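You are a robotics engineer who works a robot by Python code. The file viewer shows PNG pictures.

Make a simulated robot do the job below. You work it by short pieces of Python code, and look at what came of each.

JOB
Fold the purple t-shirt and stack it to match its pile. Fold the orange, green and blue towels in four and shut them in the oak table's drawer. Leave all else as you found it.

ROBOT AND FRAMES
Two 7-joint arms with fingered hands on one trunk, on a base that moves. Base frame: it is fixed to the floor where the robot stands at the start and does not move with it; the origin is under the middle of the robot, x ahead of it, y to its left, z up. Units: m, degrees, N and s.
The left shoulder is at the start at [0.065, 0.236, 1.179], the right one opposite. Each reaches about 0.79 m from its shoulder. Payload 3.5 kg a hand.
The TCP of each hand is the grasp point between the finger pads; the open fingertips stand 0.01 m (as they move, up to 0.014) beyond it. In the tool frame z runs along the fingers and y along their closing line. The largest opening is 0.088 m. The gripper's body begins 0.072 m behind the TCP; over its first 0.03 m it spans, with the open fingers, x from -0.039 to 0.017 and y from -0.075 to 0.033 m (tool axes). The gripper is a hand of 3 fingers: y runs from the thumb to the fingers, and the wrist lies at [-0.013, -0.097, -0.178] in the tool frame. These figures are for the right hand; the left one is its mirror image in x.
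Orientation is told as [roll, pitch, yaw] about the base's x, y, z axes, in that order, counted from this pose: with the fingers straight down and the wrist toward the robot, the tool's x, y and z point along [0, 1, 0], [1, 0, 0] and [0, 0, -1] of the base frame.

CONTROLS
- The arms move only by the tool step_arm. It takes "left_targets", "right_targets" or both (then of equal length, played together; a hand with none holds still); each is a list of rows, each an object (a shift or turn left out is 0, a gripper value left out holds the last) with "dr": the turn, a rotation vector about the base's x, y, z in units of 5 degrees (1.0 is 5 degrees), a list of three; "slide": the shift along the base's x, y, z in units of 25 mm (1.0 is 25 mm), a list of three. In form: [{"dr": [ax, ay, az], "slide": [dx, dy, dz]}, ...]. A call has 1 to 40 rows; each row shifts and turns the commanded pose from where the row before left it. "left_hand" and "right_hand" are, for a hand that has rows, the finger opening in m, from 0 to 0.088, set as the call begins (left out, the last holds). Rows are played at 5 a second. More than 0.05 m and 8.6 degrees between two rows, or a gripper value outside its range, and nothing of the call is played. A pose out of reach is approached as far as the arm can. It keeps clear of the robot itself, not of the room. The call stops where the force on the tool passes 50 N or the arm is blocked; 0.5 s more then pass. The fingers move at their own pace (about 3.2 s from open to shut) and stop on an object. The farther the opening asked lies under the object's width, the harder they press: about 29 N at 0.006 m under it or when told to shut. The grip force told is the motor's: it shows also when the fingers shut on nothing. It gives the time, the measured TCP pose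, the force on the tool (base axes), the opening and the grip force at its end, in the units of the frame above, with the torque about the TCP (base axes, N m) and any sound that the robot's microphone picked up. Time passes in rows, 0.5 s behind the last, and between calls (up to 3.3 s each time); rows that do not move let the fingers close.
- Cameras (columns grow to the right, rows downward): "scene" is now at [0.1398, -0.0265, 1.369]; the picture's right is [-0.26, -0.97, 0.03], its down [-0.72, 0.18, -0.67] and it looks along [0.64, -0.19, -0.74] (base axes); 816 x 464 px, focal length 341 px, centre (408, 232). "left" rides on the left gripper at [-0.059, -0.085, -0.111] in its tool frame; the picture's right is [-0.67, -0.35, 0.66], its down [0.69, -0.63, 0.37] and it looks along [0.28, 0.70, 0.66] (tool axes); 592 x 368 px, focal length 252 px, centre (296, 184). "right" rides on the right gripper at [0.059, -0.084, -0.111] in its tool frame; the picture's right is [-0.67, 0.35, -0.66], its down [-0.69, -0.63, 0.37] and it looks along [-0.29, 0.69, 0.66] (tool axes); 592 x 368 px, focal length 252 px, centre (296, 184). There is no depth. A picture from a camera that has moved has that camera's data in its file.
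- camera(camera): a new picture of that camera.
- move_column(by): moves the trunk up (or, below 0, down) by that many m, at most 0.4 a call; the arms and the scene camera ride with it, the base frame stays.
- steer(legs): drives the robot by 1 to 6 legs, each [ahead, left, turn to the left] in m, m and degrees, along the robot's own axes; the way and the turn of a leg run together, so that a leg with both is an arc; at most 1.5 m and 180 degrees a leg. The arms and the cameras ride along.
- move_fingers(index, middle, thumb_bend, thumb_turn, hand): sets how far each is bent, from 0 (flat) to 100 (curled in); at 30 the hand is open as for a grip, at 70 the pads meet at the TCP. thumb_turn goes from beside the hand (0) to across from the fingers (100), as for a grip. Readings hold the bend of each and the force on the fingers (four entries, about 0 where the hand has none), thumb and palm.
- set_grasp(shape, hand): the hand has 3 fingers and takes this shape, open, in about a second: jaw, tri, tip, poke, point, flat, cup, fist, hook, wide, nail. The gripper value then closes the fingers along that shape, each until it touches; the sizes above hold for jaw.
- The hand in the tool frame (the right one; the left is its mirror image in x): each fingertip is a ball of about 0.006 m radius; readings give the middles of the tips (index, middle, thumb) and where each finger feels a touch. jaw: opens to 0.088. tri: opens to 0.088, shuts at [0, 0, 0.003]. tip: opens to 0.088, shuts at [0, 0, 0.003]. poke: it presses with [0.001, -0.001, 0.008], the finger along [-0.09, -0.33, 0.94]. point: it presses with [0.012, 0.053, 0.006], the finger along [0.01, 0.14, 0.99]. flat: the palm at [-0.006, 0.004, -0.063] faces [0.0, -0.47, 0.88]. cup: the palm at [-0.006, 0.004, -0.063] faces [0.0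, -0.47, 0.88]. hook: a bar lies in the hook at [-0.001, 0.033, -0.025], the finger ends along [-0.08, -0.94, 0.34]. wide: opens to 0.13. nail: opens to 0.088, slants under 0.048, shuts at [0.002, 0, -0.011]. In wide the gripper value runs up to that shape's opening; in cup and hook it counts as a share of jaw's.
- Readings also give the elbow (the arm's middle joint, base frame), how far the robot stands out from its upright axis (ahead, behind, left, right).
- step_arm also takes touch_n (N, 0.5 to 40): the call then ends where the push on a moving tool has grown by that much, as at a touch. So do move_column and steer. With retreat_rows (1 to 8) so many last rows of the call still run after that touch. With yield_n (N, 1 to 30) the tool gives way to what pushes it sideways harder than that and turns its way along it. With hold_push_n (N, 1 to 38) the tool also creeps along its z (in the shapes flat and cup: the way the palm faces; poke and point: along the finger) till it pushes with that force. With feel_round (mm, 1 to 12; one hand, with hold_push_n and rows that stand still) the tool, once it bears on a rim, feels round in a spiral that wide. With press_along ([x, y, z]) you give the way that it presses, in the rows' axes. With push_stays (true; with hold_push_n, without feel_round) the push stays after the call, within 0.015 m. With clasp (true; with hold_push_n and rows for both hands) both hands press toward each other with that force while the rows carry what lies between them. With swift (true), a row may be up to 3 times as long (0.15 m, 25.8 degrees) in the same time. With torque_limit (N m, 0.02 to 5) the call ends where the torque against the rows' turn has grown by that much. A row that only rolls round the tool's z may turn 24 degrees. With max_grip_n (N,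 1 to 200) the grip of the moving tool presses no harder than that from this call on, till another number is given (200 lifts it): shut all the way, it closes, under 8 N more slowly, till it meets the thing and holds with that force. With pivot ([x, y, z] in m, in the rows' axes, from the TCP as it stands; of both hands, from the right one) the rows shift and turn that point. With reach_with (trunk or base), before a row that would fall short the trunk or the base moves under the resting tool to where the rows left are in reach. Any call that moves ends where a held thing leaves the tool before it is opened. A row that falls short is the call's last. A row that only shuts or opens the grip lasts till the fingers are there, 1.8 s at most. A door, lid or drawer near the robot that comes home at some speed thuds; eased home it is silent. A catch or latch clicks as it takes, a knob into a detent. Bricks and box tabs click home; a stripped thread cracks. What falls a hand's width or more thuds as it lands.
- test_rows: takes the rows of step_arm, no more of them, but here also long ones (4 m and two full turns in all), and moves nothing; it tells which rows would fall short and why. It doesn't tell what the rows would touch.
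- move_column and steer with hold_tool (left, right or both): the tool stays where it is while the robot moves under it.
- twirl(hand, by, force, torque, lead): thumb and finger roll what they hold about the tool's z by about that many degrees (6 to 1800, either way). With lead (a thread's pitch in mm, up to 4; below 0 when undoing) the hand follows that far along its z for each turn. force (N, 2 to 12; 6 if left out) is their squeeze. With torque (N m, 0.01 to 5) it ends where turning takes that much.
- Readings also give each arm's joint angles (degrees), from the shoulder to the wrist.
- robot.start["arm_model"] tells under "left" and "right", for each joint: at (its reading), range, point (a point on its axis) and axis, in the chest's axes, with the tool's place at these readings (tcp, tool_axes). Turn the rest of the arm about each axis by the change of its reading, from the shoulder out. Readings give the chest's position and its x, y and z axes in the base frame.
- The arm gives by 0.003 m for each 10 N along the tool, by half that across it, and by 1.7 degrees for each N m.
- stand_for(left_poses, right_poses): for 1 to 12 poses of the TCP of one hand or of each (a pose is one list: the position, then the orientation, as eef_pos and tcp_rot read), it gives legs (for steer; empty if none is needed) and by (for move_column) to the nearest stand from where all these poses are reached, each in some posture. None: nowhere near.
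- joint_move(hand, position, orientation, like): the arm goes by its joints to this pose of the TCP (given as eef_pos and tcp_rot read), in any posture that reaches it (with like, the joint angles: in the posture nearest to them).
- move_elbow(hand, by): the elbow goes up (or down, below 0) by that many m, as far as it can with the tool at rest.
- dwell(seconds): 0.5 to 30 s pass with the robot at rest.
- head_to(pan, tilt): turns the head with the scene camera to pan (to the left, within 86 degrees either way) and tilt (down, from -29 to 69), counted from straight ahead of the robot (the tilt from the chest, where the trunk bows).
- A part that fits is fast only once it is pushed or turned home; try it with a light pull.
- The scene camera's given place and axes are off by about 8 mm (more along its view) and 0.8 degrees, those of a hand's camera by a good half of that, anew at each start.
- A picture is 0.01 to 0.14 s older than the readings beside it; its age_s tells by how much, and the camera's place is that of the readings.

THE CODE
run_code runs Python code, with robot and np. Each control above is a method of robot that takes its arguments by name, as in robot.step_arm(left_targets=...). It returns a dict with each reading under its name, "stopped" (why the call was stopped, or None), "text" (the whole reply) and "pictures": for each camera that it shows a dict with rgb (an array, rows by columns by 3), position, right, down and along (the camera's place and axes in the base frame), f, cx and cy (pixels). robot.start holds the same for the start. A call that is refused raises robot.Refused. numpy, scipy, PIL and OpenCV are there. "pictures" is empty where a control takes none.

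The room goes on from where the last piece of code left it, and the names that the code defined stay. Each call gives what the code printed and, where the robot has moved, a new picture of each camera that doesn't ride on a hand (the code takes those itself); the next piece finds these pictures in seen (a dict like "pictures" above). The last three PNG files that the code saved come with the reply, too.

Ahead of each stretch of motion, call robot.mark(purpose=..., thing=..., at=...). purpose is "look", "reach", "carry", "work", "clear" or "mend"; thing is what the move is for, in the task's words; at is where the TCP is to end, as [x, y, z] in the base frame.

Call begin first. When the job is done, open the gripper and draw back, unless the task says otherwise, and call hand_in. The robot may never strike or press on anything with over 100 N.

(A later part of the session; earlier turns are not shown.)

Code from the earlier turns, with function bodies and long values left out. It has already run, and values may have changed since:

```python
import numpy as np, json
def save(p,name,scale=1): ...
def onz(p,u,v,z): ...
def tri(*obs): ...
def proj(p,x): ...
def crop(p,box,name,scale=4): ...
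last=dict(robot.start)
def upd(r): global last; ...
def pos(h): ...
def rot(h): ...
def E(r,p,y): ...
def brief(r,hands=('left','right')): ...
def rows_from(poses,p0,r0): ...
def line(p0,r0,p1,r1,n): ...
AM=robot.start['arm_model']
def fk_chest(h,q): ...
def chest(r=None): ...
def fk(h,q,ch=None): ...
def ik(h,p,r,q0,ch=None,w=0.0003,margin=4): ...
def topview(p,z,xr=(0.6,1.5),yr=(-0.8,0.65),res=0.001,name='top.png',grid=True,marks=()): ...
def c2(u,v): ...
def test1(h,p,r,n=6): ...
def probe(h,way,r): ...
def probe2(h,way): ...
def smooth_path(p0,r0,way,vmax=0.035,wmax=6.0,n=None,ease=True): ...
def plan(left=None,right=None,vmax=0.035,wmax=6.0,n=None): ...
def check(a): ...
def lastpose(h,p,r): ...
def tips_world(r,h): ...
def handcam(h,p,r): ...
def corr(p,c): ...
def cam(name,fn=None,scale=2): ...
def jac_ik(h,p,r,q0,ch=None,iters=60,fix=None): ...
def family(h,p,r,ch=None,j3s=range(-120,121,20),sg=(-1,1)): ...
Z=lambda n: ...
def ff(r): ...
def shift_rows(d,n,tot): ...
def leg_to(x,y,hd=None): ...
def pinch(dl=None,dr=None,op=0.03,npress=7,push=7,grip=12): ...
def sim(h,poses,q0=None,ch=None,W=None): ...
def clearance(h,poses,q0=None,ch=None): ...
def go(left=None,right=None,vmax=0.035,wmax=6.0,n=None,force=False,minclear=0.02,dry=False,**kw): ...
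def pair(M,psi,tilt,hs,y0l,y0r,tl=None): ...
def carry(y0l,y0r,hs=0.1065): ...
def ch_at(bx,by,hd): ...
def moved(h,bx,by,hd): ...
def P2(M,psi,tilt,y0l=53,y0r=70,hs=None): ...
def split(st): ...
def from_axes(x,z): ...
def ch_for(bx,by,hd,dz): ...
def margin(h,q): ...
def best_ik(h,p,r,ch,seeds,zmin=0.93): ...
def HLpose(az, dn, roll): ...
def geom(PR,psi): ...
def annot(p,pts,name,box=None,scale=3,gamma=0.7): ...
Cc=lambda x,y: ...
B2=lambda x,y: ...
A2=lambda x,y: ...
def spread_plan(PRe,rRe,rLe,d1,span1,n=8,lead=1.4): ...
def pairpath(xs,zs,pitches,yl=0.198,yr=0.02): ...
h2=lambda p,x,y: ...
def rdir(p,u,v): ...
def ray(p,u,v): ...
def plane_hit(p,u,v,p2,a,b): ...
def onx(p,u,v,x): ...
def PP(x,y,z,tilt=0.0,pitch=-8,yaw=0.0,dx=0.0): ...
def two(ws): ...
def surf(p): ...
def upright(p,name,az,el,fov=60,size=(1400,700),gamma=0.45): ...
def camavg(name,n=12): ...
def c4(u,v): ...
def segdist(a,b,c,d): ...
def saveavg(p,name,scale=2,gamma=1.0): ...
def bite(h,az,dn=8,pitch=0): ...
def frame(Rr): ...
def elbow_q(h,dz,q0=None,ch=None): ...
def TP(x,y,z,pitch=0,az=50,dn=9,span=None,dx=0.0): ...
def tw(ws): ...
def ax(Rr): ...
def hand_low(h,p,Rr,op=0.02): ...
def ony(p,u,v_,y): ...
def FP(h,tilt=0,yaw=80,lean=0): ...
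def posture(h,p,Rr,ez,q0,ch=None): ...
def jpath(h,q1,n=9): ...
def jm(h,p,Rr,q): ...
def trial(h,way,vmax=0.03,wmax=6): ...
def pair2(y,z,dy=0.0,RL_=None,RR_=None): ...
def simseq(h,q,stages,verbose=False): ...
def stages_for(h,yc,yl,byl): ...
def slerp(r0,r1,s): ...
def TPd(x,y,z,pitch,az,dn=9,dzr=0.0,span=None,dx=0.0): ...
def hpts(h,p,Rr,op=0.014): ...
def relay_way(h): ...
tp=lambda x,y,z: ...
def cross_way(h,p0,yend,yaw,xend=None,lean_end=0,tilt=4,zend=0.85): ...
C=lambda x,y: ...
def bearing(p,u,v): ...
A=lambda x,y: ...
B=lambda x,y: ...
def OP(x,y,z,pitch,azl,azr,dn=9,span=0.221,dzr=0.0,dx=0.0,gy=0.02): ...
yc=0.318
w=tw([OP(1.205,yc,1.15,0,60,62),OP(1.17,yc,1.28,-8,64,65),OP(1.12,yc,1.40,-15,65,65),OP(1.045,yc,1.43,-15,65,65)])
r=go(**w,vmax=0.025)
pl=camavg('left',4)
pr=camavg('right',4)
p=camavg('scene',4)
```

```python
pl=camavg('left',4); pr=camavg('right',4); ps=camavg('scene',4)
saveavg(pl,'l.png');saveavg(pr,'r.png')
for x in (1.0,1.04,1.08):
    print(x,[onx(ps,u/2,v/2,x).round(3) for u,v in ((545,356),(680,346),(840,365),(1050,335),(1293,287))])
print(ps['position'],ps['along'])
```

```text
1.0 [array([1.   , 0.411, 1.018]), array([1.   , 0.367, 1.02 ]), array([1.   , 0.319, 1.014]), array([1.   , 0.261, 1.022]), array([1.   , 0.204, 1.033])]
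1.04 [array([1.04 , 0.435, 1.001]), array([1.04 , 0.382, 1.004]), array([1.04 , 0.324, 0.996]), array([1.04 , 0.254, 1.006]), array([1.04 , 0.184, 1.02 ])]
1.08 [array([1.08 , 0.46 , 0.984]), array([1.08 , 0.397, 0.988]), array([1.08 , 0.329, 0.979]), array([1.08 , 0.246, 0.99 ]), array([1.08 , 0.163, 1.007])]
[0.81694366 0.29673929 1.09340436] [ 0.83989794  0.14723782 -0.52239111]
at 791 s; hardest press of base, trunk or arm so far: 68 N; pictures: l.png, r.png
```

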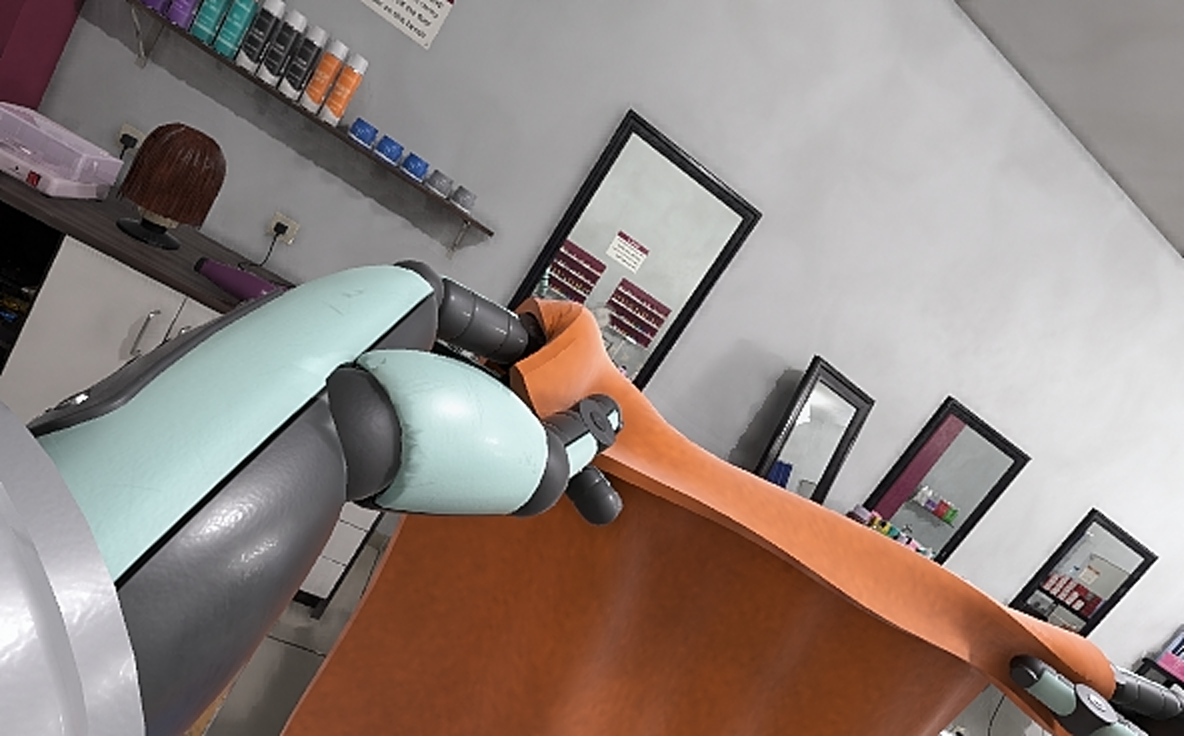

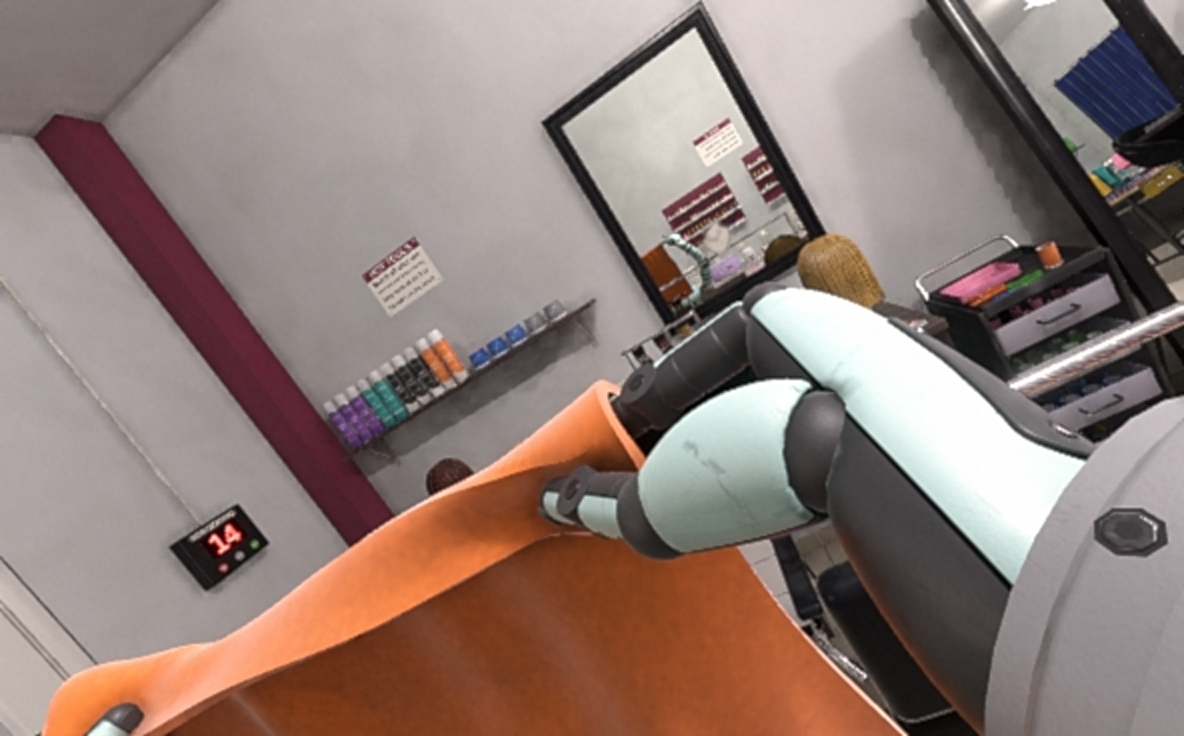

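```python
hem=0.78;yc=0.36;DZ=0.012
W1=[OP(hem-0.02,yc,1.33,-8,66,66,dzr=DZ),OP(hem-0.03,yc,1.26,-3,66,66,dzr=DZ)]
W2=[OP(hem-0.02,yc,1.236,-2,66,66,dzr=DZ),OP(hem+0.11,yc,1.114,5,66,66,dzr=DZ),OP(hem+0.28,yc,0.98,15,66,66,dzr=DZ/2)]
W3=[OP(hem+0.225,yc,0.945,33,70,70,12),OP(hem+0.145,yc,0.895,50,73,73,15),OP(hem+0.065,yc,0.868,66,76,76,20),OP(hem+0.03,yc,0.856,68,76,76,20)]
bx,by=0.255,0.2836
ch=ch_for(bx,by,0.2,-0.052)
sh=np.array([bx-0.4674,0,0])
for h in ('left','right'):
    st=[(ch,pos(h)+sh,rot(h),tw(W1)[h]),(ch,*W1[-1][h],tw(W2)[h]),(ch,*W2[-1][h],tw(W3)[h])]
    for x in simseq(h,np.array(last[h+'_joint angles']),st): print(h,x)
print(AM['left']['range'])
print(last['left_joint angles'],last['right_joint angles'])
```

```text
left (np.float64(0.973), 17, np.float64(0.0), array([132.,  87., -25., 109., 115., -92., 148.]), array([0.568, 0.755, 1.035]))
left (np.float64(0.185), 24, np.float64(0.0), array([ 97.,  63., -33.,  80.,  92., -59., 113.]), array([0.668, 0.703, 0.899]))
left (np.float64(0.19), 11, np.float64(0.0003), array([ 90.,  88., -41., 107., 153., -94., 138.]), array([0.577, 0.781, 0.935]))
right (np.float64(0.489), 5, np.float64(0.0002), array([149.,  69., -47., 109.,  99., -92., 167.]), array([ 0.616, -0.103,  1.09 ]))
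right (np.float64(0.074), 3, np.float64(0.0), array([113.,  52., -55.,  75.,  77., -51., 131.]), array([ 0.71 , -0.057,  0.938]))
right (np.float64(0.077), 20, np.float64(0.0002), array([108.,  70., -59., 108., 136., -80., 152.]), array([ 0.662, -0.136,  0.942]))
[[-66.0, 170.0], [-23.0, 147.0], [-147.0, 147.0], [2.0, 144.0], [-164.0, 164.0], [-164.0, 164.0], [-172.0, 172.0]]
[156.4, 57.3, -31.4, 63.9, 91.3, -88.8, 121.4] [162.2, 51.4, -42.3, 57.2, 88.9, -80.7, 121.7]
at 791 s; hardest press of base, trunk or arm so far: 68 N; pictures: none, as the robot has not moved
```

```python
for bx,by in ((0.255,0.30),(0.245,0.30),(0.245,0.315)):
    ch=ch_for(bx,by,0.2,-0.052)
    sh=np.array([bx-0.4674,by-0.2836,0]);print(bx,by)
    for h in ('left','right'):
        st=[(ch,pos(h)+sh,rot(h),tw(W1)[h]),(ch,*W1[-1][h],tw(W2)[h]),(ch,*W2[-1][h],tw(W3)[h])]
        for x in simseq(h,np.array(last[h+'_joint angles']),st): print('  ',h,x)
```

```text
0.255 0.3
   left (np.float64(0.979), 17, np.float64(0.0), array([134.,  84., -27., 109., 113., -94., 151.]), array([0.577, 0.763, 1.041]))
   left (np.float64(0.185), 21, np.float64(0.0), array([ 98.,  62., -34.,  81.,  89., -59., 115.]), array([0.673, 0.713, 0.9  ]))
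   left (np.float64(0.19), 13, np.float64(0.0003), array([ 92.,  86., -42., 108., 151., -93., 141.]), array([0.586, 0.792, 0.933]))
   right (np.float64(0.489), 7, np.float64(0.0002), array([147.,  72., -45., 110., 100., -92., 165.]), array([ 0.611, -0.099,  1.084]))
   right (np.float64(0.071), 6, np.float64(0.0), array([112.,  54., -54.,  76.,  79., -51., 129.]), array([ 0.705, -0.051,  0.935]))
   right (np.float64(0.075), 22, np.float64(0.0002), array([107.,  72., -59., 109., 138., -80., 150.]), array([ 0.653, -0.131,  0.943]))
0.245 0.3
   left (np.float64(0.977), 18, np.float64(0.0), array([133.,  84., -27., 108., 112., -93., 150.]), array([0.571, 0.76 , 1.039]))
   left (np.float64(0.185), 22, np.float64(0.0), array([ 99.,  60., -34.,  77.,  89., -59., 113.]), array([0.669, 0.705, 0.9  ]))
   left (np.float64(0.19), 13, np.float64(0.0003), array([ 92.,  84., -42., 106., 151., -95., 141.]), array([0.584, 0.787, 0.929]))
   right (np.float64(0.541), 9, np.float64(0.0001), array([146.,  72., -45., 109.,  99., -90., 163.]), array([ 0.605, -0.098,  1.082]))
   right (np.float64(0.071), 7, np.float64(0.0), array([112.,  53., -54.,  72.,  80., -50., 126.]), array([ 0.699, -0.043,  0.935]))
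   right (np.float64(0.074), 23, np.float64(0.0002), array([107.,  71., -58., 106., 138., -81., 149.]), array([ 0.647, -0.126,  0.94 ]))
0.245 0.315
   left (np.float64(0.982), 18, np.float64(0.0), array([135.,  81., -28., 109., 110., -94., 153.]), array([0.578, 0.767, 1.044]))
   left (np.float64(0.185), 19, np.float64(0.0), array([100.,  59., -35.,  78.,  87., -59., 115.]), array([0.673, 0.714, 0.901]))
   left (np.float64(0.19), 15, np.float64(0.0), array([ 94.,  82., -43., 106., 149., -94., 143.]), array([0.593, 0.796, 0.928]))
   right (np.float64(0.539), 11, np.float64(0.0002), array([145.,  74., -44., 109., 100., -90., 161.]), array([ 0.599, -0.093,  1.076]))
   right (np.float64(0.069), 10, np.float64(0.0), array([111.,  54., -53.,  73.,  82., -50., 124.]), array([ 0.695, -0.038,  0.933]))
   right (np.float64(0.072), 24, np.float64(0.0002), array([106.,  73., -58., 107., 140., -82., 147.]), array([ 0.639, -0.121,  0.94 ]))
at 791 s; hardest press of base, trunk or arm so far: 68 N; pictures: none, as the robot has not moved
```

```python
robot.mark(purpose='carry',thing='orange towel',at=[float(v) for v in W1[-1]['right'][0]])
r=upd(robot.steer(legs=[leg_to(0.25,0.305,0)]));brief(r)
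r=go(**tw(W1),vmax=0.02)
p=camavg('scene',4); saveavg(p,'s.png');print(p['position'],p['along'])
pl=camavg('left',3); pr=camavg('right',3)
saveavg(pl,'l.png');saveavg(pr,'r.png')
```

```text
t=793.5 stopped=None base=[0.2576, 0.3053, 0.7] chest=[0.3763, 0.3051, 0.9047]
  left p=[0.8183, 0.4454, 1.4202] r=[-87.5, -13.5, 26.1] F=[-1.9, -0.3, 4.8] w=0.0133 gf=17.8 q=[156.5, 57.2, -31.4, 63.7, 91.3, -88.8, 121.3] elb=[0.624, 0.642, 1.121]
  right p=[0.8349, 0.2315, 1.4294] r=[87.3, -13.8, -25.4] F=[1.3, 3.4, -1.1] w=0.0 gf=17.7 q=[162.2, 51.4, -42.3, 57.0, 88.9, -80.6, 121.5] elb=[0.621, 0.006, 1.142]
t=797.4 stopped=None base=[0.2577, 0.3052, 0.7] chest=[0.3755, 0.3052, 0.9049]
  left p=[0.7308, 0.4625, 1.2603] r=[-82.1, -2.7, 24.0] F=[-1.3, -2.5, 4.2] w=0.0129 gf=17.8 q=[138.9, 84.3, -28.1, 109.4, 114.3, -95.6, 153.1] elb=[0.579, 0.763, 1.045]
  right p=[0.7497, 0.2488, 1.2548] r=[82.3, -3.0, -24.2] F=[2.6, 3.7, -2.7] w=0.0 gf=18.0 q=[150.3, 72.3, -44.7, 110.3, 102.0, -94.1, 165.7] elb=[0.614, -0.097, 1.085]
[0.60544349 0.32040871 1.0935989 ] [ 0.83974434  0.14952611 -0.52198792]
at 799 s; hardest press of base, trunk or arm so far: 68 N; pictures: scene, s.png, l.png, r.png
```

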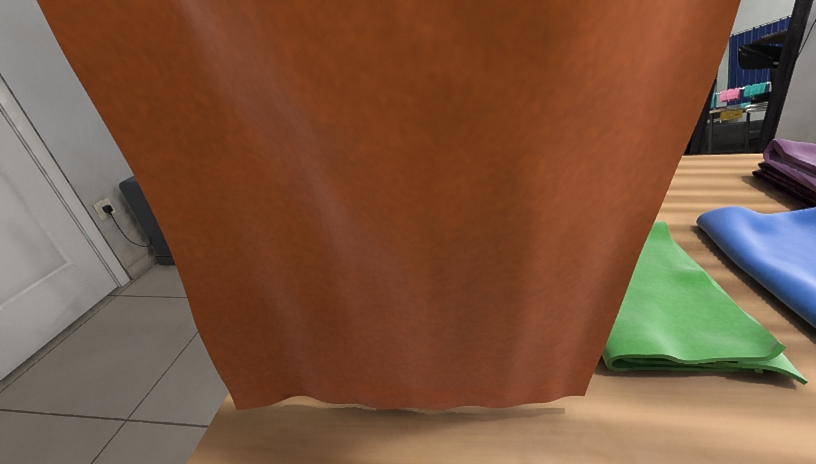

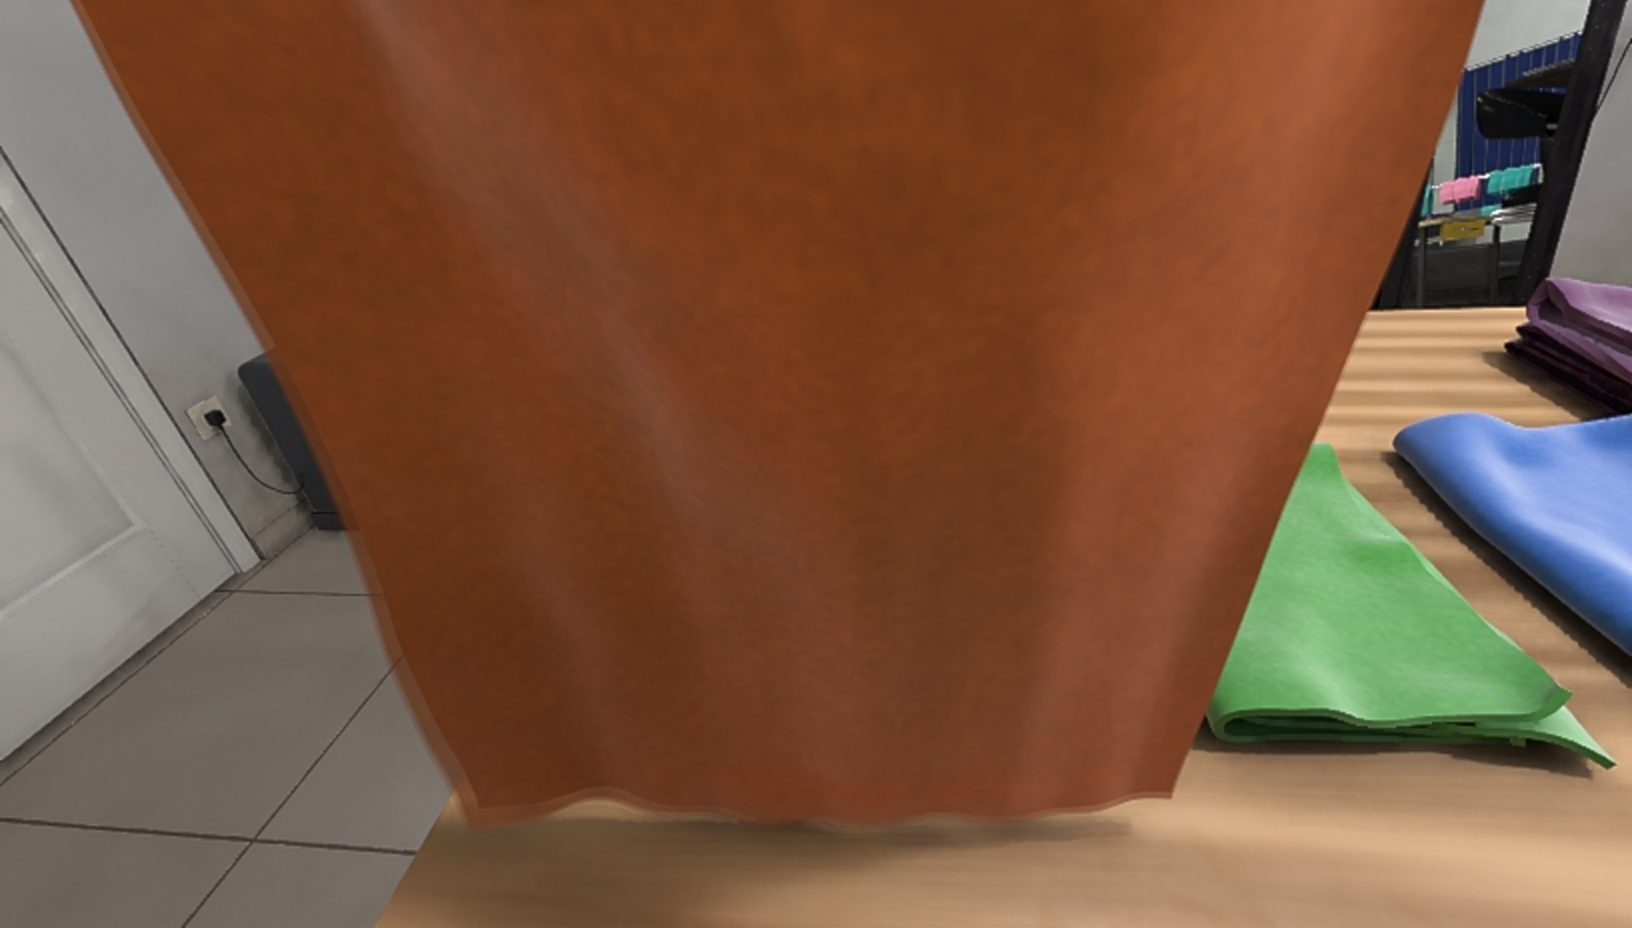

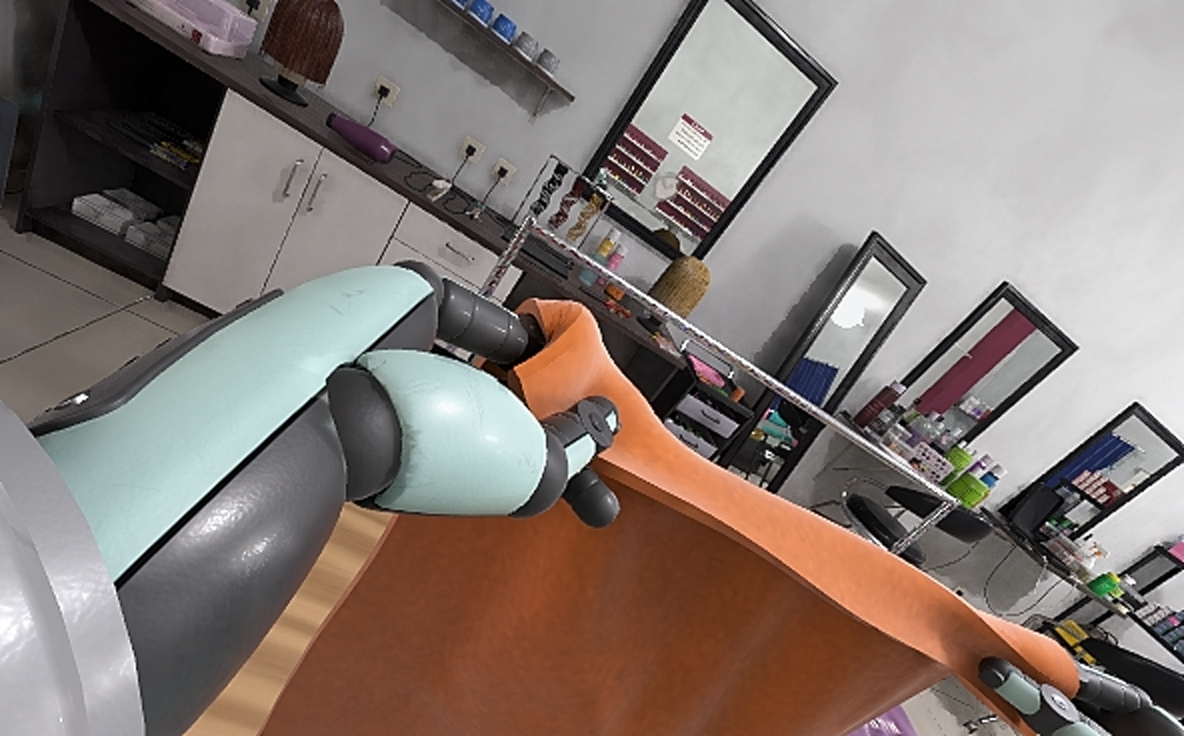

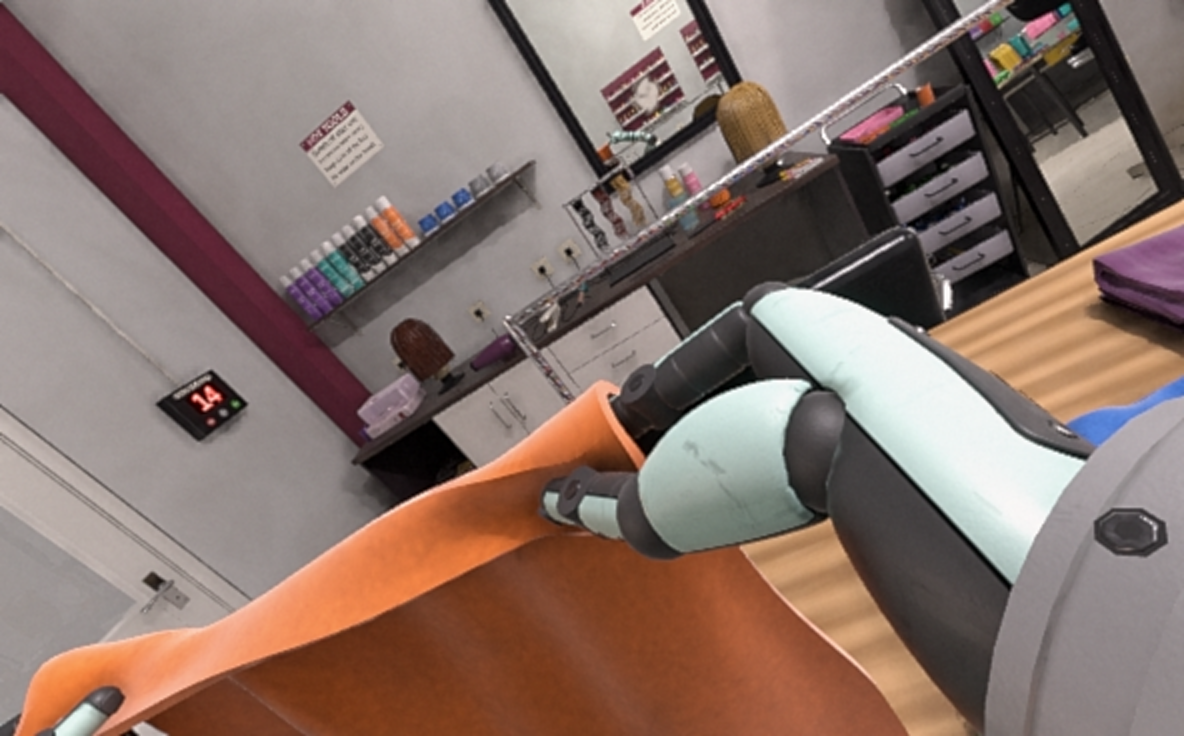

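```python
p=camavg('scene',3); annot(p,[],'s.png',box=(130,300,816,464),scale=3,gamma=0.9)
for z in (0.802,0.815,0.83):
    print(z,[onz(p,u/2,v/2,z).round(3) for u,v in ((475,818),(850,822),(1172,797))])
print('table edge',[onz(p,u/2,v/2,0.802).round(3) for u,v in ((378,925),(455,795))])
print('green',[onz(p,u/2,v/2,0.81).round(3) for u,v in ((1207,725),(1615,768),(1330,445))])
print('shadow',[onz(p,u/2,v/2,0.802).round(3) for u,v in ((1130,825),(850,830))])
```

```text
0.802 [array([0.762, 0.52 , 0.802]), array([0.777, 0.349, 0.802]), array([0.801, 0.209, 0.802])]
0.815 [array([0.755, 0.512, 0.815]), array([0.769, 0.347, 0.815]), array([0.792, 0.214, 0.815])]
0.83 [array([0.747, 0.501, 0.83 ]), array([0.76 , 0.346, 0.83 ]), array([0.782, 0.22 , 0.83 ])]
table edge [array([0.716, 0.535, 0.802]), array([0.772, 0.537, 0.802])]
green [array([0.834, 0.186, 0.81 ]), array([0.826, 0.027, 0.81 ]), array([1.098, 0.014, 0.81 ])]
shadow [array([0.787, 0.23 , 0.802]), array([0.773, 0.348, 0.802])]
at 799 s; hardest press of base, trunk or arm so far: 68 N; pictures: none, as the robot has not moved
```

```python
DX=0.005
W2=[OP(hem-0.022,yc,1.234,-2,66,65,dzr=DZ,dx=DX),OP(hem+0.11,yc,1.112,5,66,65,dzr=DZ,dx=DX),OP(hem+0.275,yc,0.98,15,66,66,dzr=DZ/2,dx=DX)]
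robot.mark(purpose='work',thing='orange towel',at=[float(v) for v in W2[-1]['right'][0]])
r=go(**tw(W2),vmax=0.018)
p=camavg('scene',4); saveavg(p,'s.png')
topview(p,0.805,(0.68,1.2),(0.0,0.6),0.0006,'top.png')
```

```text
t=805.0 stopped=None base=[0.2577, 0.3052, 0.7] chest=[0.3768, 0.3053, 0.9056]
  left p=[1.0406, 0.4636, 0.9831] r=[-74.9, 13.3, 24.6] F=[-0.9, -2.4, 2.8] w=0.0129 gf=17.9 q=[99.5, 64.1, -34.1, 83.9, 88.6, -59.5, 117.7] elb=[0.673, 0.722, 0.902]
  right p=[1.0494, 0.2495, 0.9766] r=[74.7, 14.0, -24.8] F=[2.3, 5.6, 0.2] w=0.0 gf=18.2 q=[112.5, 58.2, -53.6, 82.9, 78.2, -53.5, 134.4] elb=[0.703, -0.065, 0.937]
at 806 s; hardest press of base, trunk or arm so far: 68 N; pictures: scene, s.png, top.png
```

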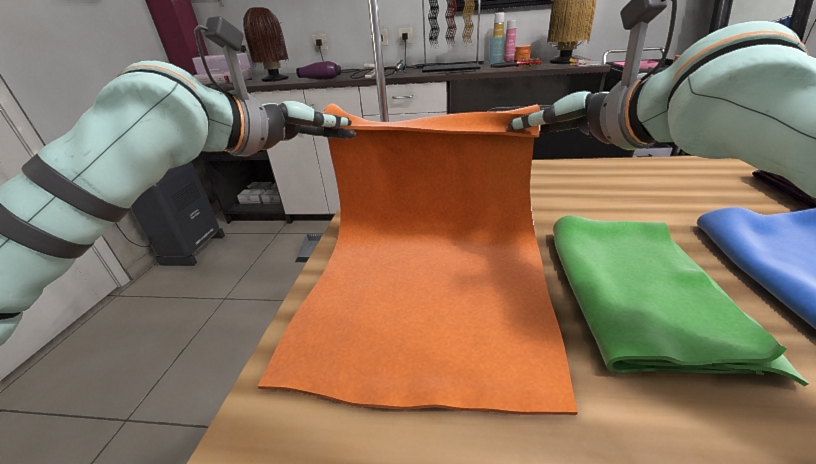

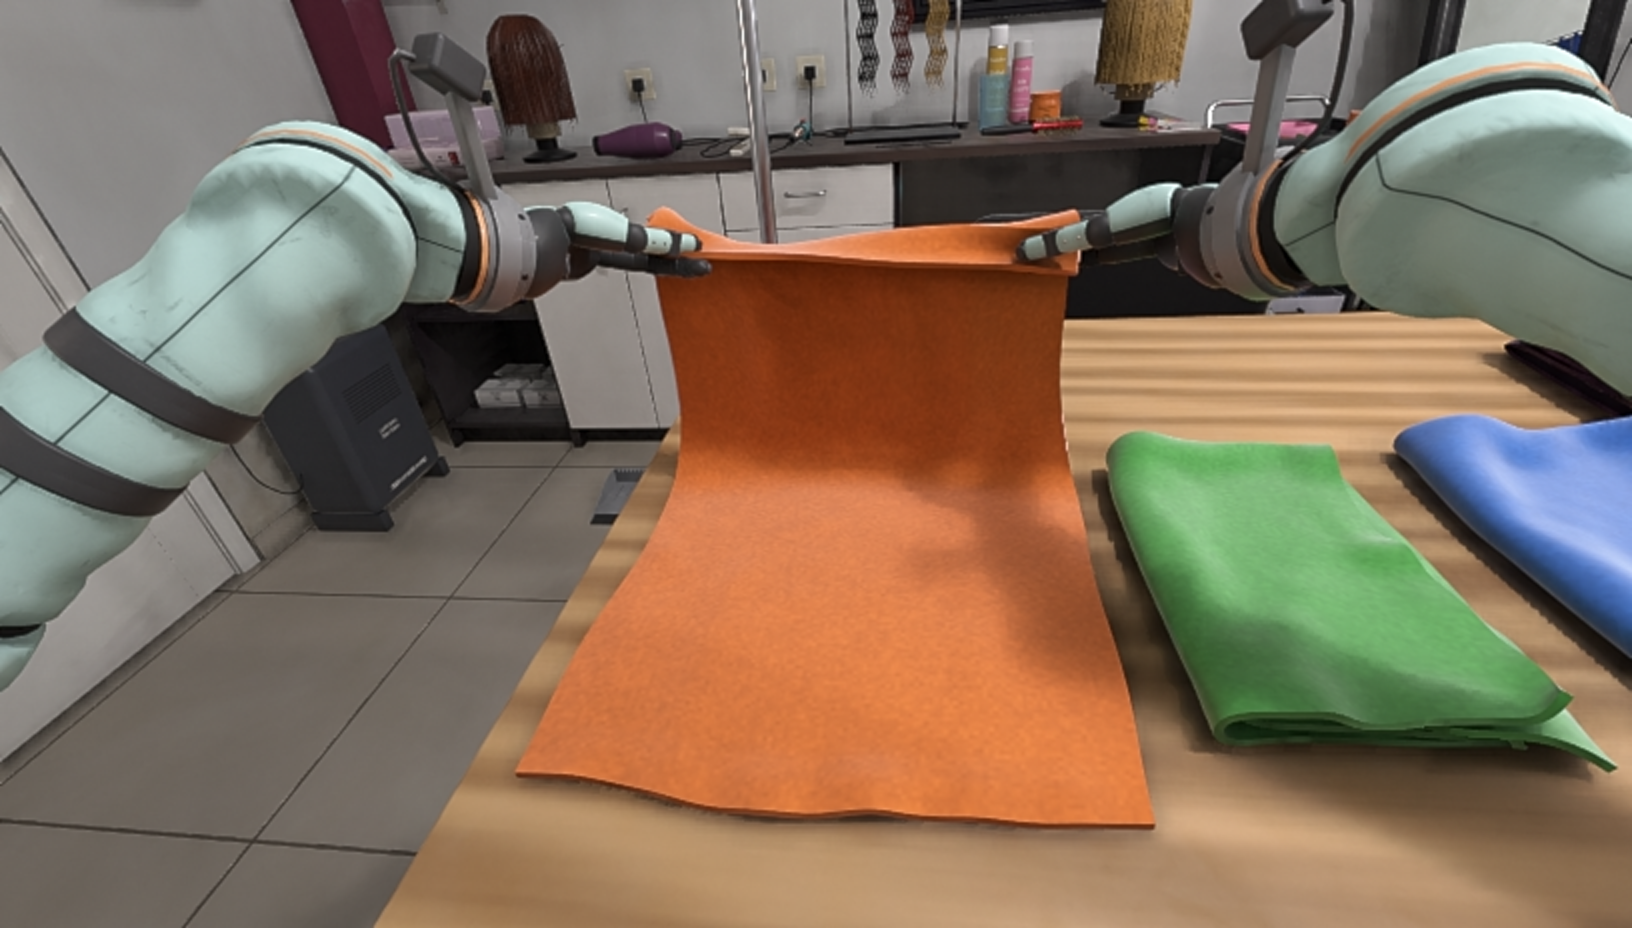

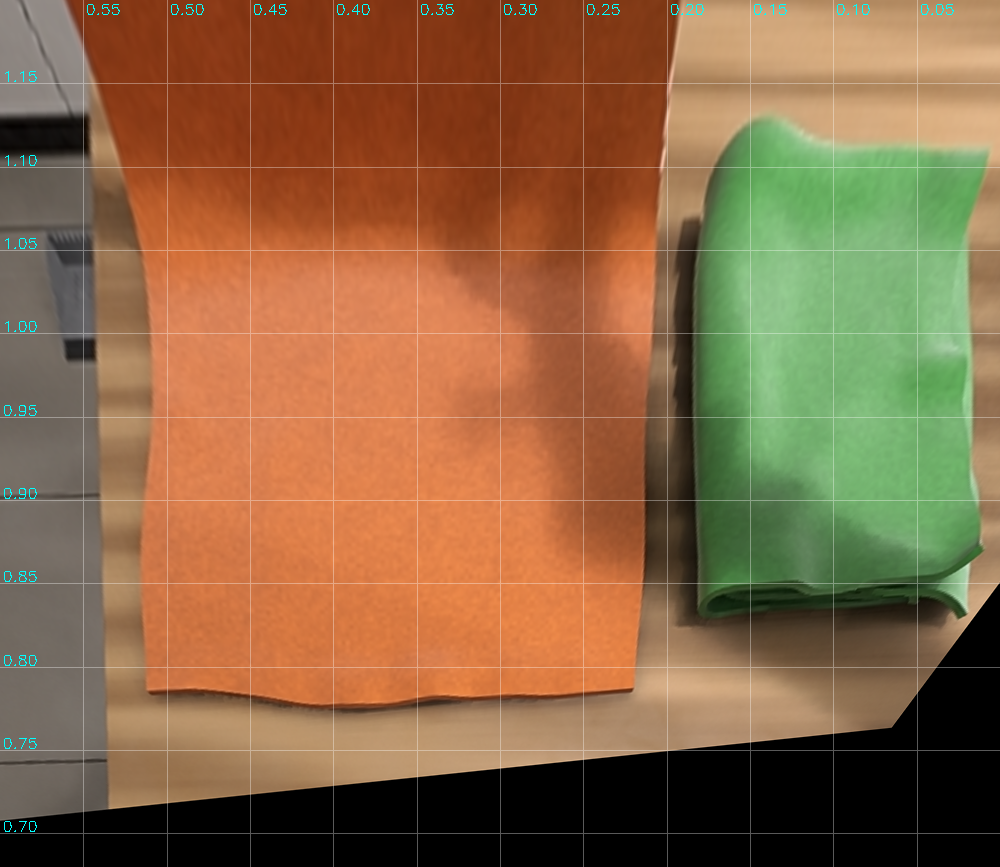

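```python
print([onx(p,u/2,v/2,x).round(3) for u,v,x in ((655,285,1.075),(1068,285,1.075),(1078,272,1.03),(680,440,1.07),(1062,440,1.07))])
hem=0.783
yc=0.363
W3=[OP(hem+0.225,yc,0.945,33,70,70,12,dx=0.002),OP(hem+0.145,yc,0.895,50,73,73,15,dx=0.002),OP(hem+0.075,yc,0.868,64,76,76,19,dx=0.002)]
robot.mark(purpose='work',thing='orange towel',at=[float(v) for v in W3[-1]['right'][0]])
go(**tw(W3),vmax=0.018,wmax=4,dry=True)
for h in ('left','right'):
    for w in W3: print(h,hpts(h,*w[h])[:,2].min().round(3))
```

```text
[array([1.075, 0.512, 0.954]), array([1.075, 0.224, 0.947]), array([1.03 , 0.228, 0.969]), array([1.07 , 0.514, 0.828]), array([1.07 , 0.215, 0.83 ])]
clear left 0.188 (0, np.float64(1.0)) end q [ 97.  81. -43. 101. 147. -95. 139.] elbow [0.618 0.782 0.927] maxerr 0.0002
clear right 0.073 (0, np.float64(0.0)) end q [110.  71. -58. 102. 136. -81. 146.] elbow [ 0.671 -0.116  0.942] maxerr 0.0002
rows 18 ok True
left 0.93
left 0.882
left 0.856
right 0.923
right 0.87
right 0.84
at 806 s; hardest press of base, trunk or arm so far: 68 N; pictures: scene
```

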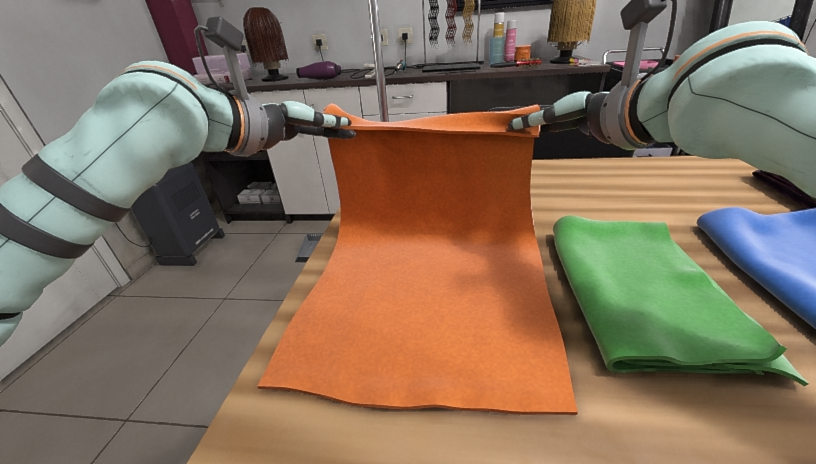

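```python
yc=0.36
for w in (OP(hem+0.075,yc,0.868,64,76,76,19),OP(hem+0.03,yc,0.858,68,76,76,20)):
    print(hpts('right',*w['right'],op=0.0).round(3)); print(ax(w['right'][1]).round(2))
print(hpts('right',*w['right'],op=0.035).round(3)[-4:])
```

```text
[[0.805 0.189 0.945]
 [0.811 0.162 0.956]
 [0.851 0.163 0.851]
 [0.857 0.136 0.861]
 [0.855 0.207 0.964]
 [0.861 0.179 0.975]
 [0.901 0.181 0.87 ]
 [0.907 0.153 0.881]
 [0.864 0.246 0.857]
 [0.864 0.209 0.843]
 [0.87  0.181 0.853]
 [0.895 0.19  0.862]]
[[ 0.88  0.43 -0.19]
 [ 0.32 -0.24  0.92]
 [ 0.34 -0.87 -0.35]]
[[0.767 0.189 0.939]
 [0.774 0.162 0.949]
 [0.807 0.163 0.842]
 [0.813 0.136 0.852]
 [0.818 0.208 0.955]
 [0.825 0.18  0.965]
 [0.857 0.182 0.857]
 [0.864 0.154 0.868]
 [0.818 0.246 0.846]
 [0.818 0.209 0.833]
 [0.825 0.181 0.842]
 [0.85  0.19  0.85 ]]
[[ 0.9   0.36 -0.23]
 [ 0.33 -0.24  0.91]
 [ 0.28 -0.9  -0.34]]
[[0.824 0.242 0.831]
 [0.821 0.206 0.825]
 [0.825 0.181 0.842]
 [0.85  0.19  0.85 ]]
at 806 s; hardest press of base, trunk or arm so far: 68 N; pictures: none, as the robot has not moved
```

```python
W3=[OP(hem+0.225,yc,0.945,33,70,70,12,dx=0.002),OP(hem+0.145,yc,0.897,50,73,73,15,dx=0.002),OP(hem+0.07,yc,0.870,64,76,76,20,dx=0.002)]
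robot.mark(purpose='work',thing='orange towel',at=[float(v) for v in W3[-1]['right'][0]])
r=go(**tw(W3),vmax=0.018,wmax=4)
p=camavg('scene',4); saveavg(p,'s.png')
pl=camavg('left',3); pr=camavg('right',3)
saveavg(pl,'l.png');saveavg(pr,'r.png')
```

```text
t=809.9 stopped=None base=[0.2577, 0.3052, 0.7] chest=[0.376, 0.3052, 0.9057]
  left p=[0.8412, 0.4667, 0.8862] r=[-43.4, 61.0, 29.8] F=[-0.1, -6.3, 4.1] w=0.0129 gf=17.8 q=[98.0, 81.8, -43.0, 101.2, 148.6, -95.5, 139.8] elb=[0.612, 0.78, 0.933]
  right p=[0.8504, 0.2494, 0.8711] r=[43.7, 60.7, -29.4] F=[3.3, 6.4, -0.9] w=0.0 gf=18.3 q=[110.4, 70.8, -57.7, 102.8, 137.2, -82.9, 146.6] elb=[0.6659, -0.119, 0.945]
at 810 s; hardest press of base, trunk or arm so far: 68 N; pictures: scene, s.png, l.png, r.png
```

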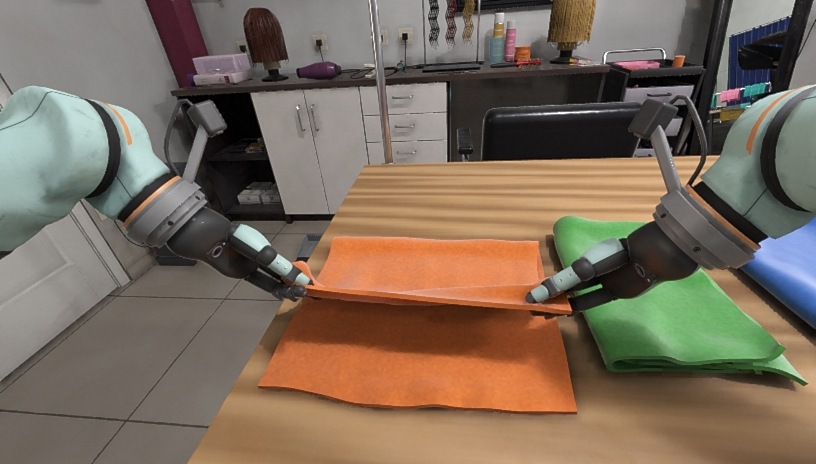

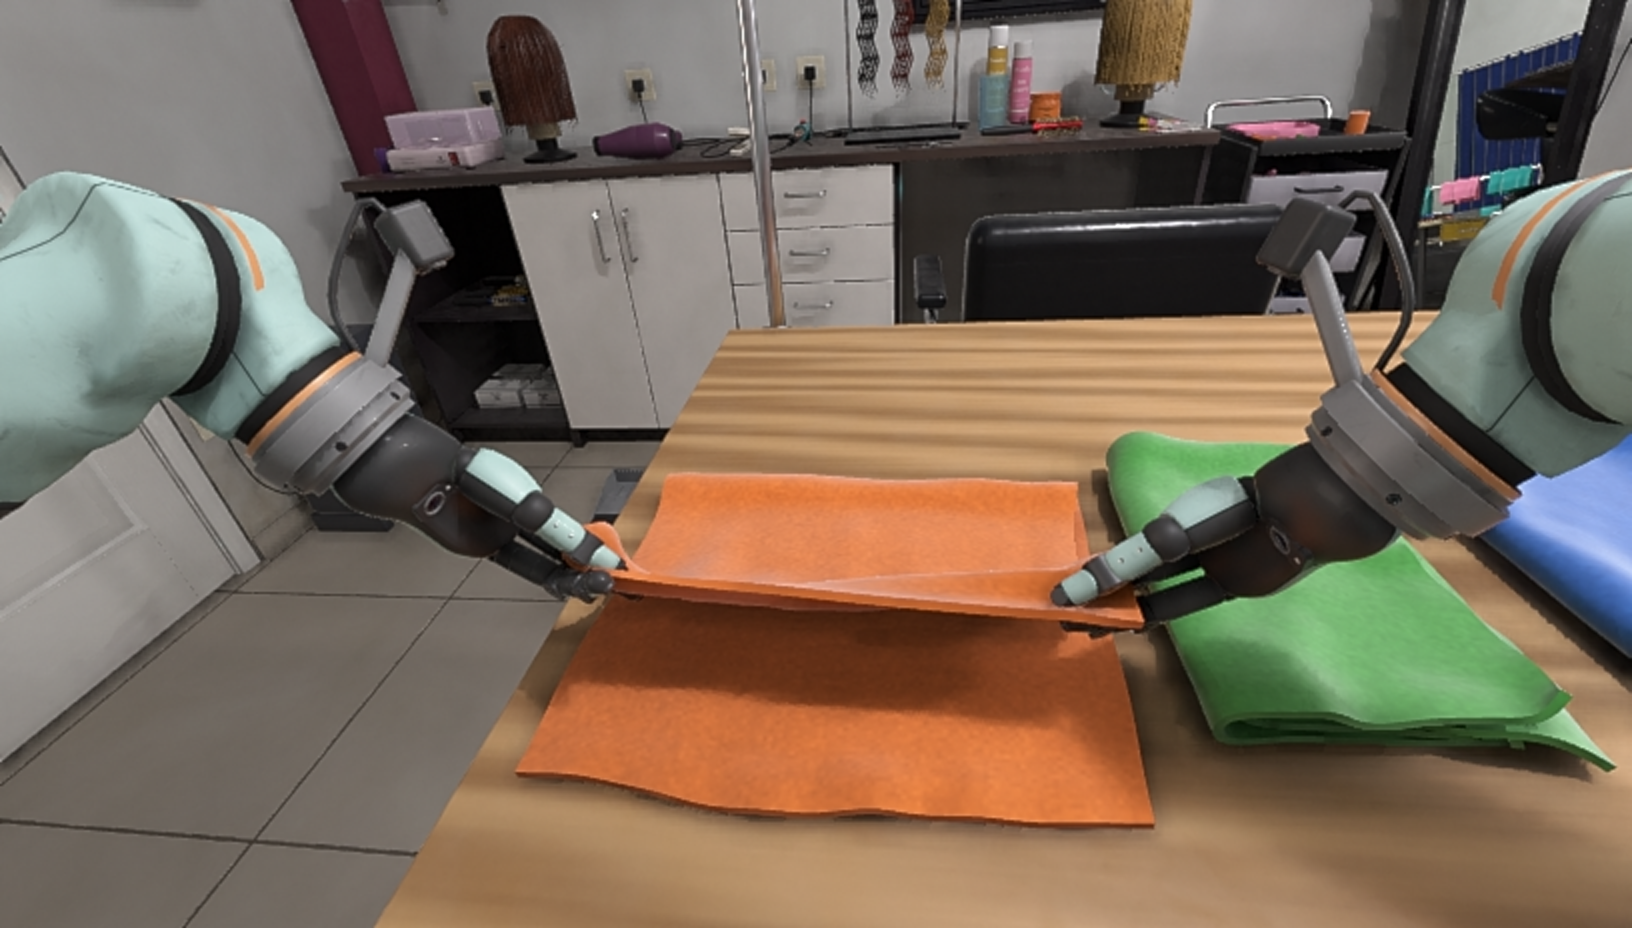

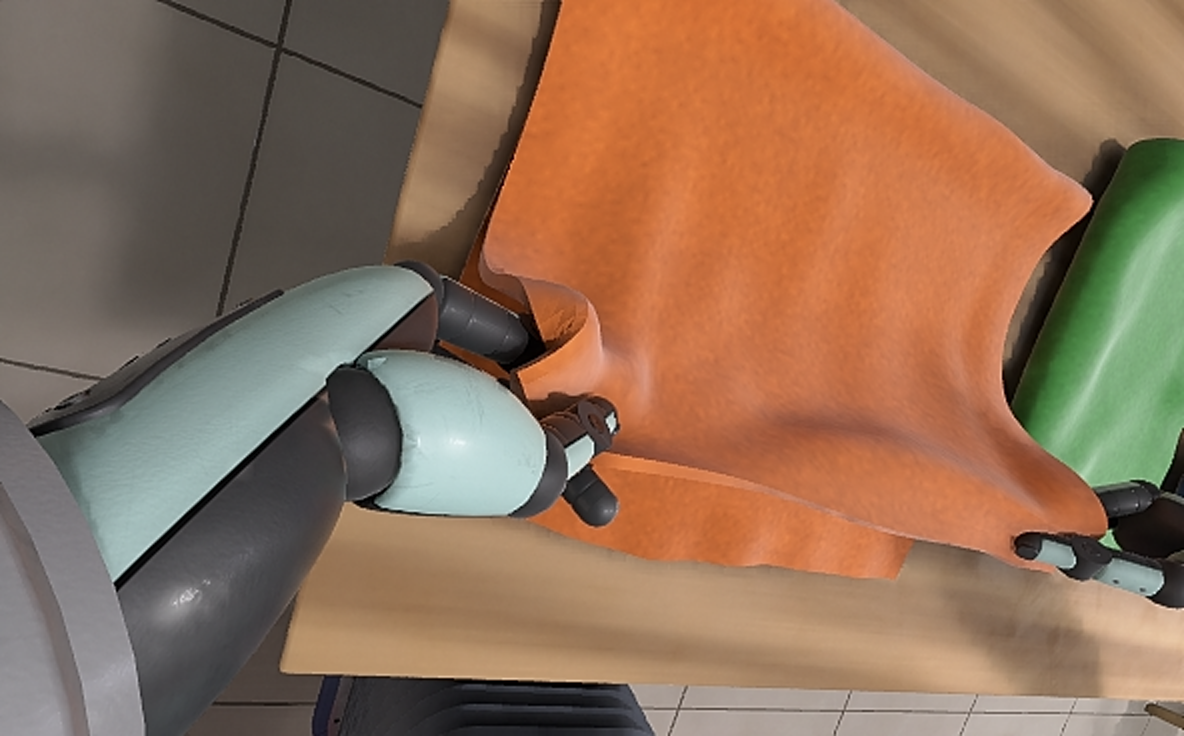

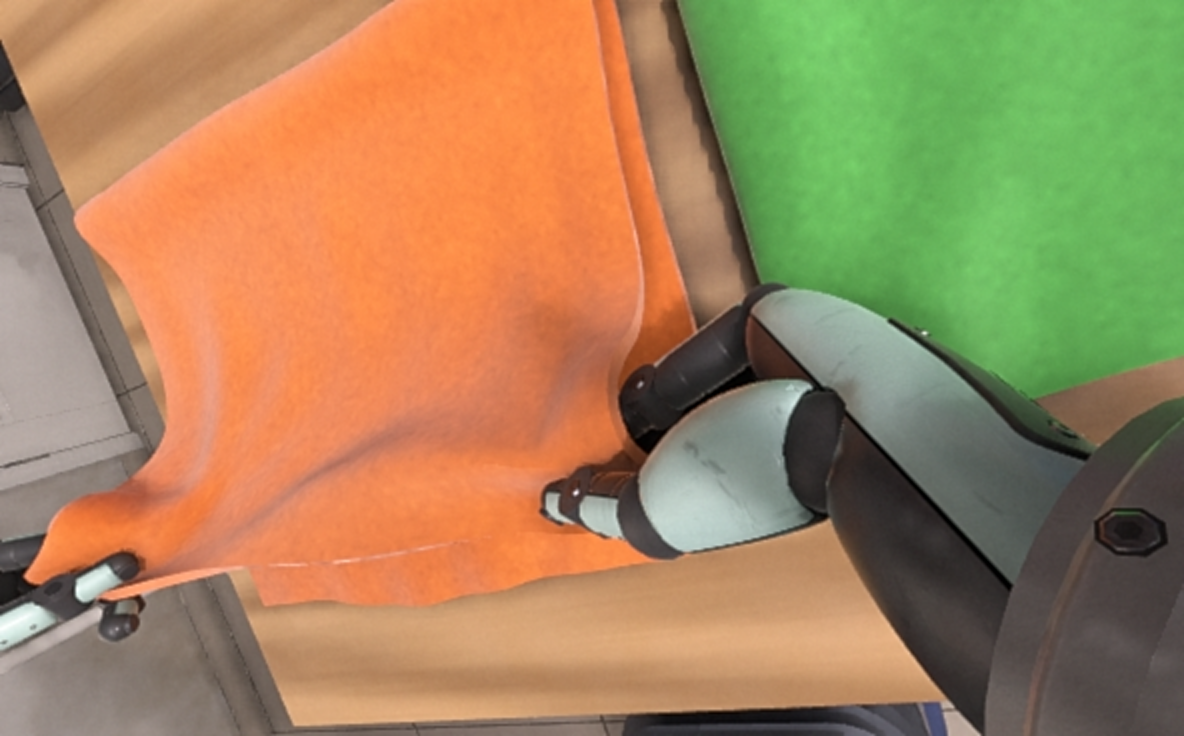

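```python
print('fold L',tri(h2(p,668,475),h2(pr,75,217)))
print('fold R',tri(h2(p,1077,484),h2(pl,1092,200)))
print('low hem L',tri(h2(p,517,773),h2(pr,267,604)))
print('low hem R',tri(h2(p,1153,826),h2(pl,897,578)))
print('top hem R corner',tri(h2(p,1143,622),h2(pl,1055,572)))
print('top hem L',tri(h2(p,615,578),h2(pl,592,462),h2(pr,102,597)))
print([onz(p,u/2,v/2,0.825).round(3) for u,v in ((668,475),(870,478),(1077,484))])
# edge profiles
print('left edge (right cam) on y',[ony(pr,u/2,v/2,0.505).round(3) for u,v in ((75,217),(110,258),(150,340),(168,410),(150,460),(125,492),(70,505),(45,540),(28,580))])
print('right edge (left cam) on y',[ony(pl,u/2,v/2,0.222).round(3) for u,v in ((1092,200),(1055,240),(1015,295),(1002,370),(1025,430),(1075,475),(1105,515),(1100,540),(1055,572))])
```

```text
fold L (array([1.0304, 0.5127, 0.8183]), [0.0007, 0.0007])
fold R (array([1.0285, 0.21  , 0.8177]), [0.0005, 0.0005])
low hem L (array([0.7869, 0.5126, 0.8019]), [0.0003, 0.0003])
low hem R (array([0.7875, 0.2202, 0.8043]), [0.0007, 0.0007])
top hem R corner (array([0.8356, 0.2243, 0.8743]), [0.0003, 0.0003])
top hem L (array([0.843 , 0.4698, 0.8831]), [0.0044, 0.0026, 0.0038])
[array([1.021, 0.509, 0.825]), array([1.022, 0.356, 0.825]), array([1.018, 0.213, 0.825])]
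left edge (right cam) on y [array([1.027, 0.505, 0.822]), array([1.005, 0.505, 0.814]), array([0.957, 0.505, 0.811]), array([0.917, 0.505, 0.816]), array([0.893, 0.505, 0.833]), array([0.882, 0.505, 0.848]), array([0.885, 0.505, 0.869]), array([0.874, 0.505, 0.882]), array([0.86 , 0.505, 0.892])]
right edge (left cam) on y [array([1.023, 0.222, 0.825]), array([1.001, 0.222, 0.815]), array([0.969, 0.222, 0.807]), array([0.925, 0.222, 0.816]), array([0.896, 0.222, 0.838]), array([0.882, 0.222, 0.865]), array([0.869, 0.222, 0.881]), array([0.858, 0.222, 0.883]), array([0.835, 0.222, 0.873])]
at 810 s; hardest press of base, trunk or arm so far: 68 N; pictures: none, as the robot has not moved
```

```python
w4=OP(0.811,yc,0.854,67,76,76,20,dx=0.002)
robot.mark(purpose='work',thing='orange towel',at=[float(v) for v in w4['right'][0]])
r=go(**tw([w4]),vmax=0.012,wmax=3)
p=camavg('scene',4); annot(p,[],'s.png',box=(130,180,716,464),scale=3,gamma=0.9)
pl=camavg('left',3); pr=camavg('right',3)
saveavg(pl,'l.png');saveavg(pr,'r.png')
print(tips_world(r,'left'),tips_world(r,'right'))
```

```text
t=811.5 stopped=None base=[0.2577, 0.3052, 0.7] chest=[0.3757, 0.3052, 0.9058]
  left p=[0.8011, 0.4669, 0.8708] r=[-40.1, 63.0, 32.9] F=[1.3, -4.9, 3.7] w=0.0129 gf=18.1 q=[93.6, 87.6, -41.8, 110.6, 149.8, -90.8, 141.0] elb=[0.585, 0.797, 0.937]
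  right p=[0.8084, 0.2496, 0.8539] r=[40.8, 63.2, -32.3] F=[1.3, 6.5, 0.6] w=0.0 gf=18.2 q=[107.9, 74.9, -57.7, 112.7, 136.3, -78.8, 151.0] elb=[0.651, -0.136, 0.943]
[[0.81433715 0.46706775 0.84575764]
 [0.79089631 0.4682537  0.87320669]
 [0.8123814  0.47251993 0.86236694]] [[0.81366164 0.25472708 0.85218589]
 [0.79960898 0.25120286 0.85072214]
 [0.80593453 0.25476829 0.86142331]]
at 812 s; hardest press of base, trunk or arm so far: 68 N; pictures: scene, s.png, l.png, r.png
```

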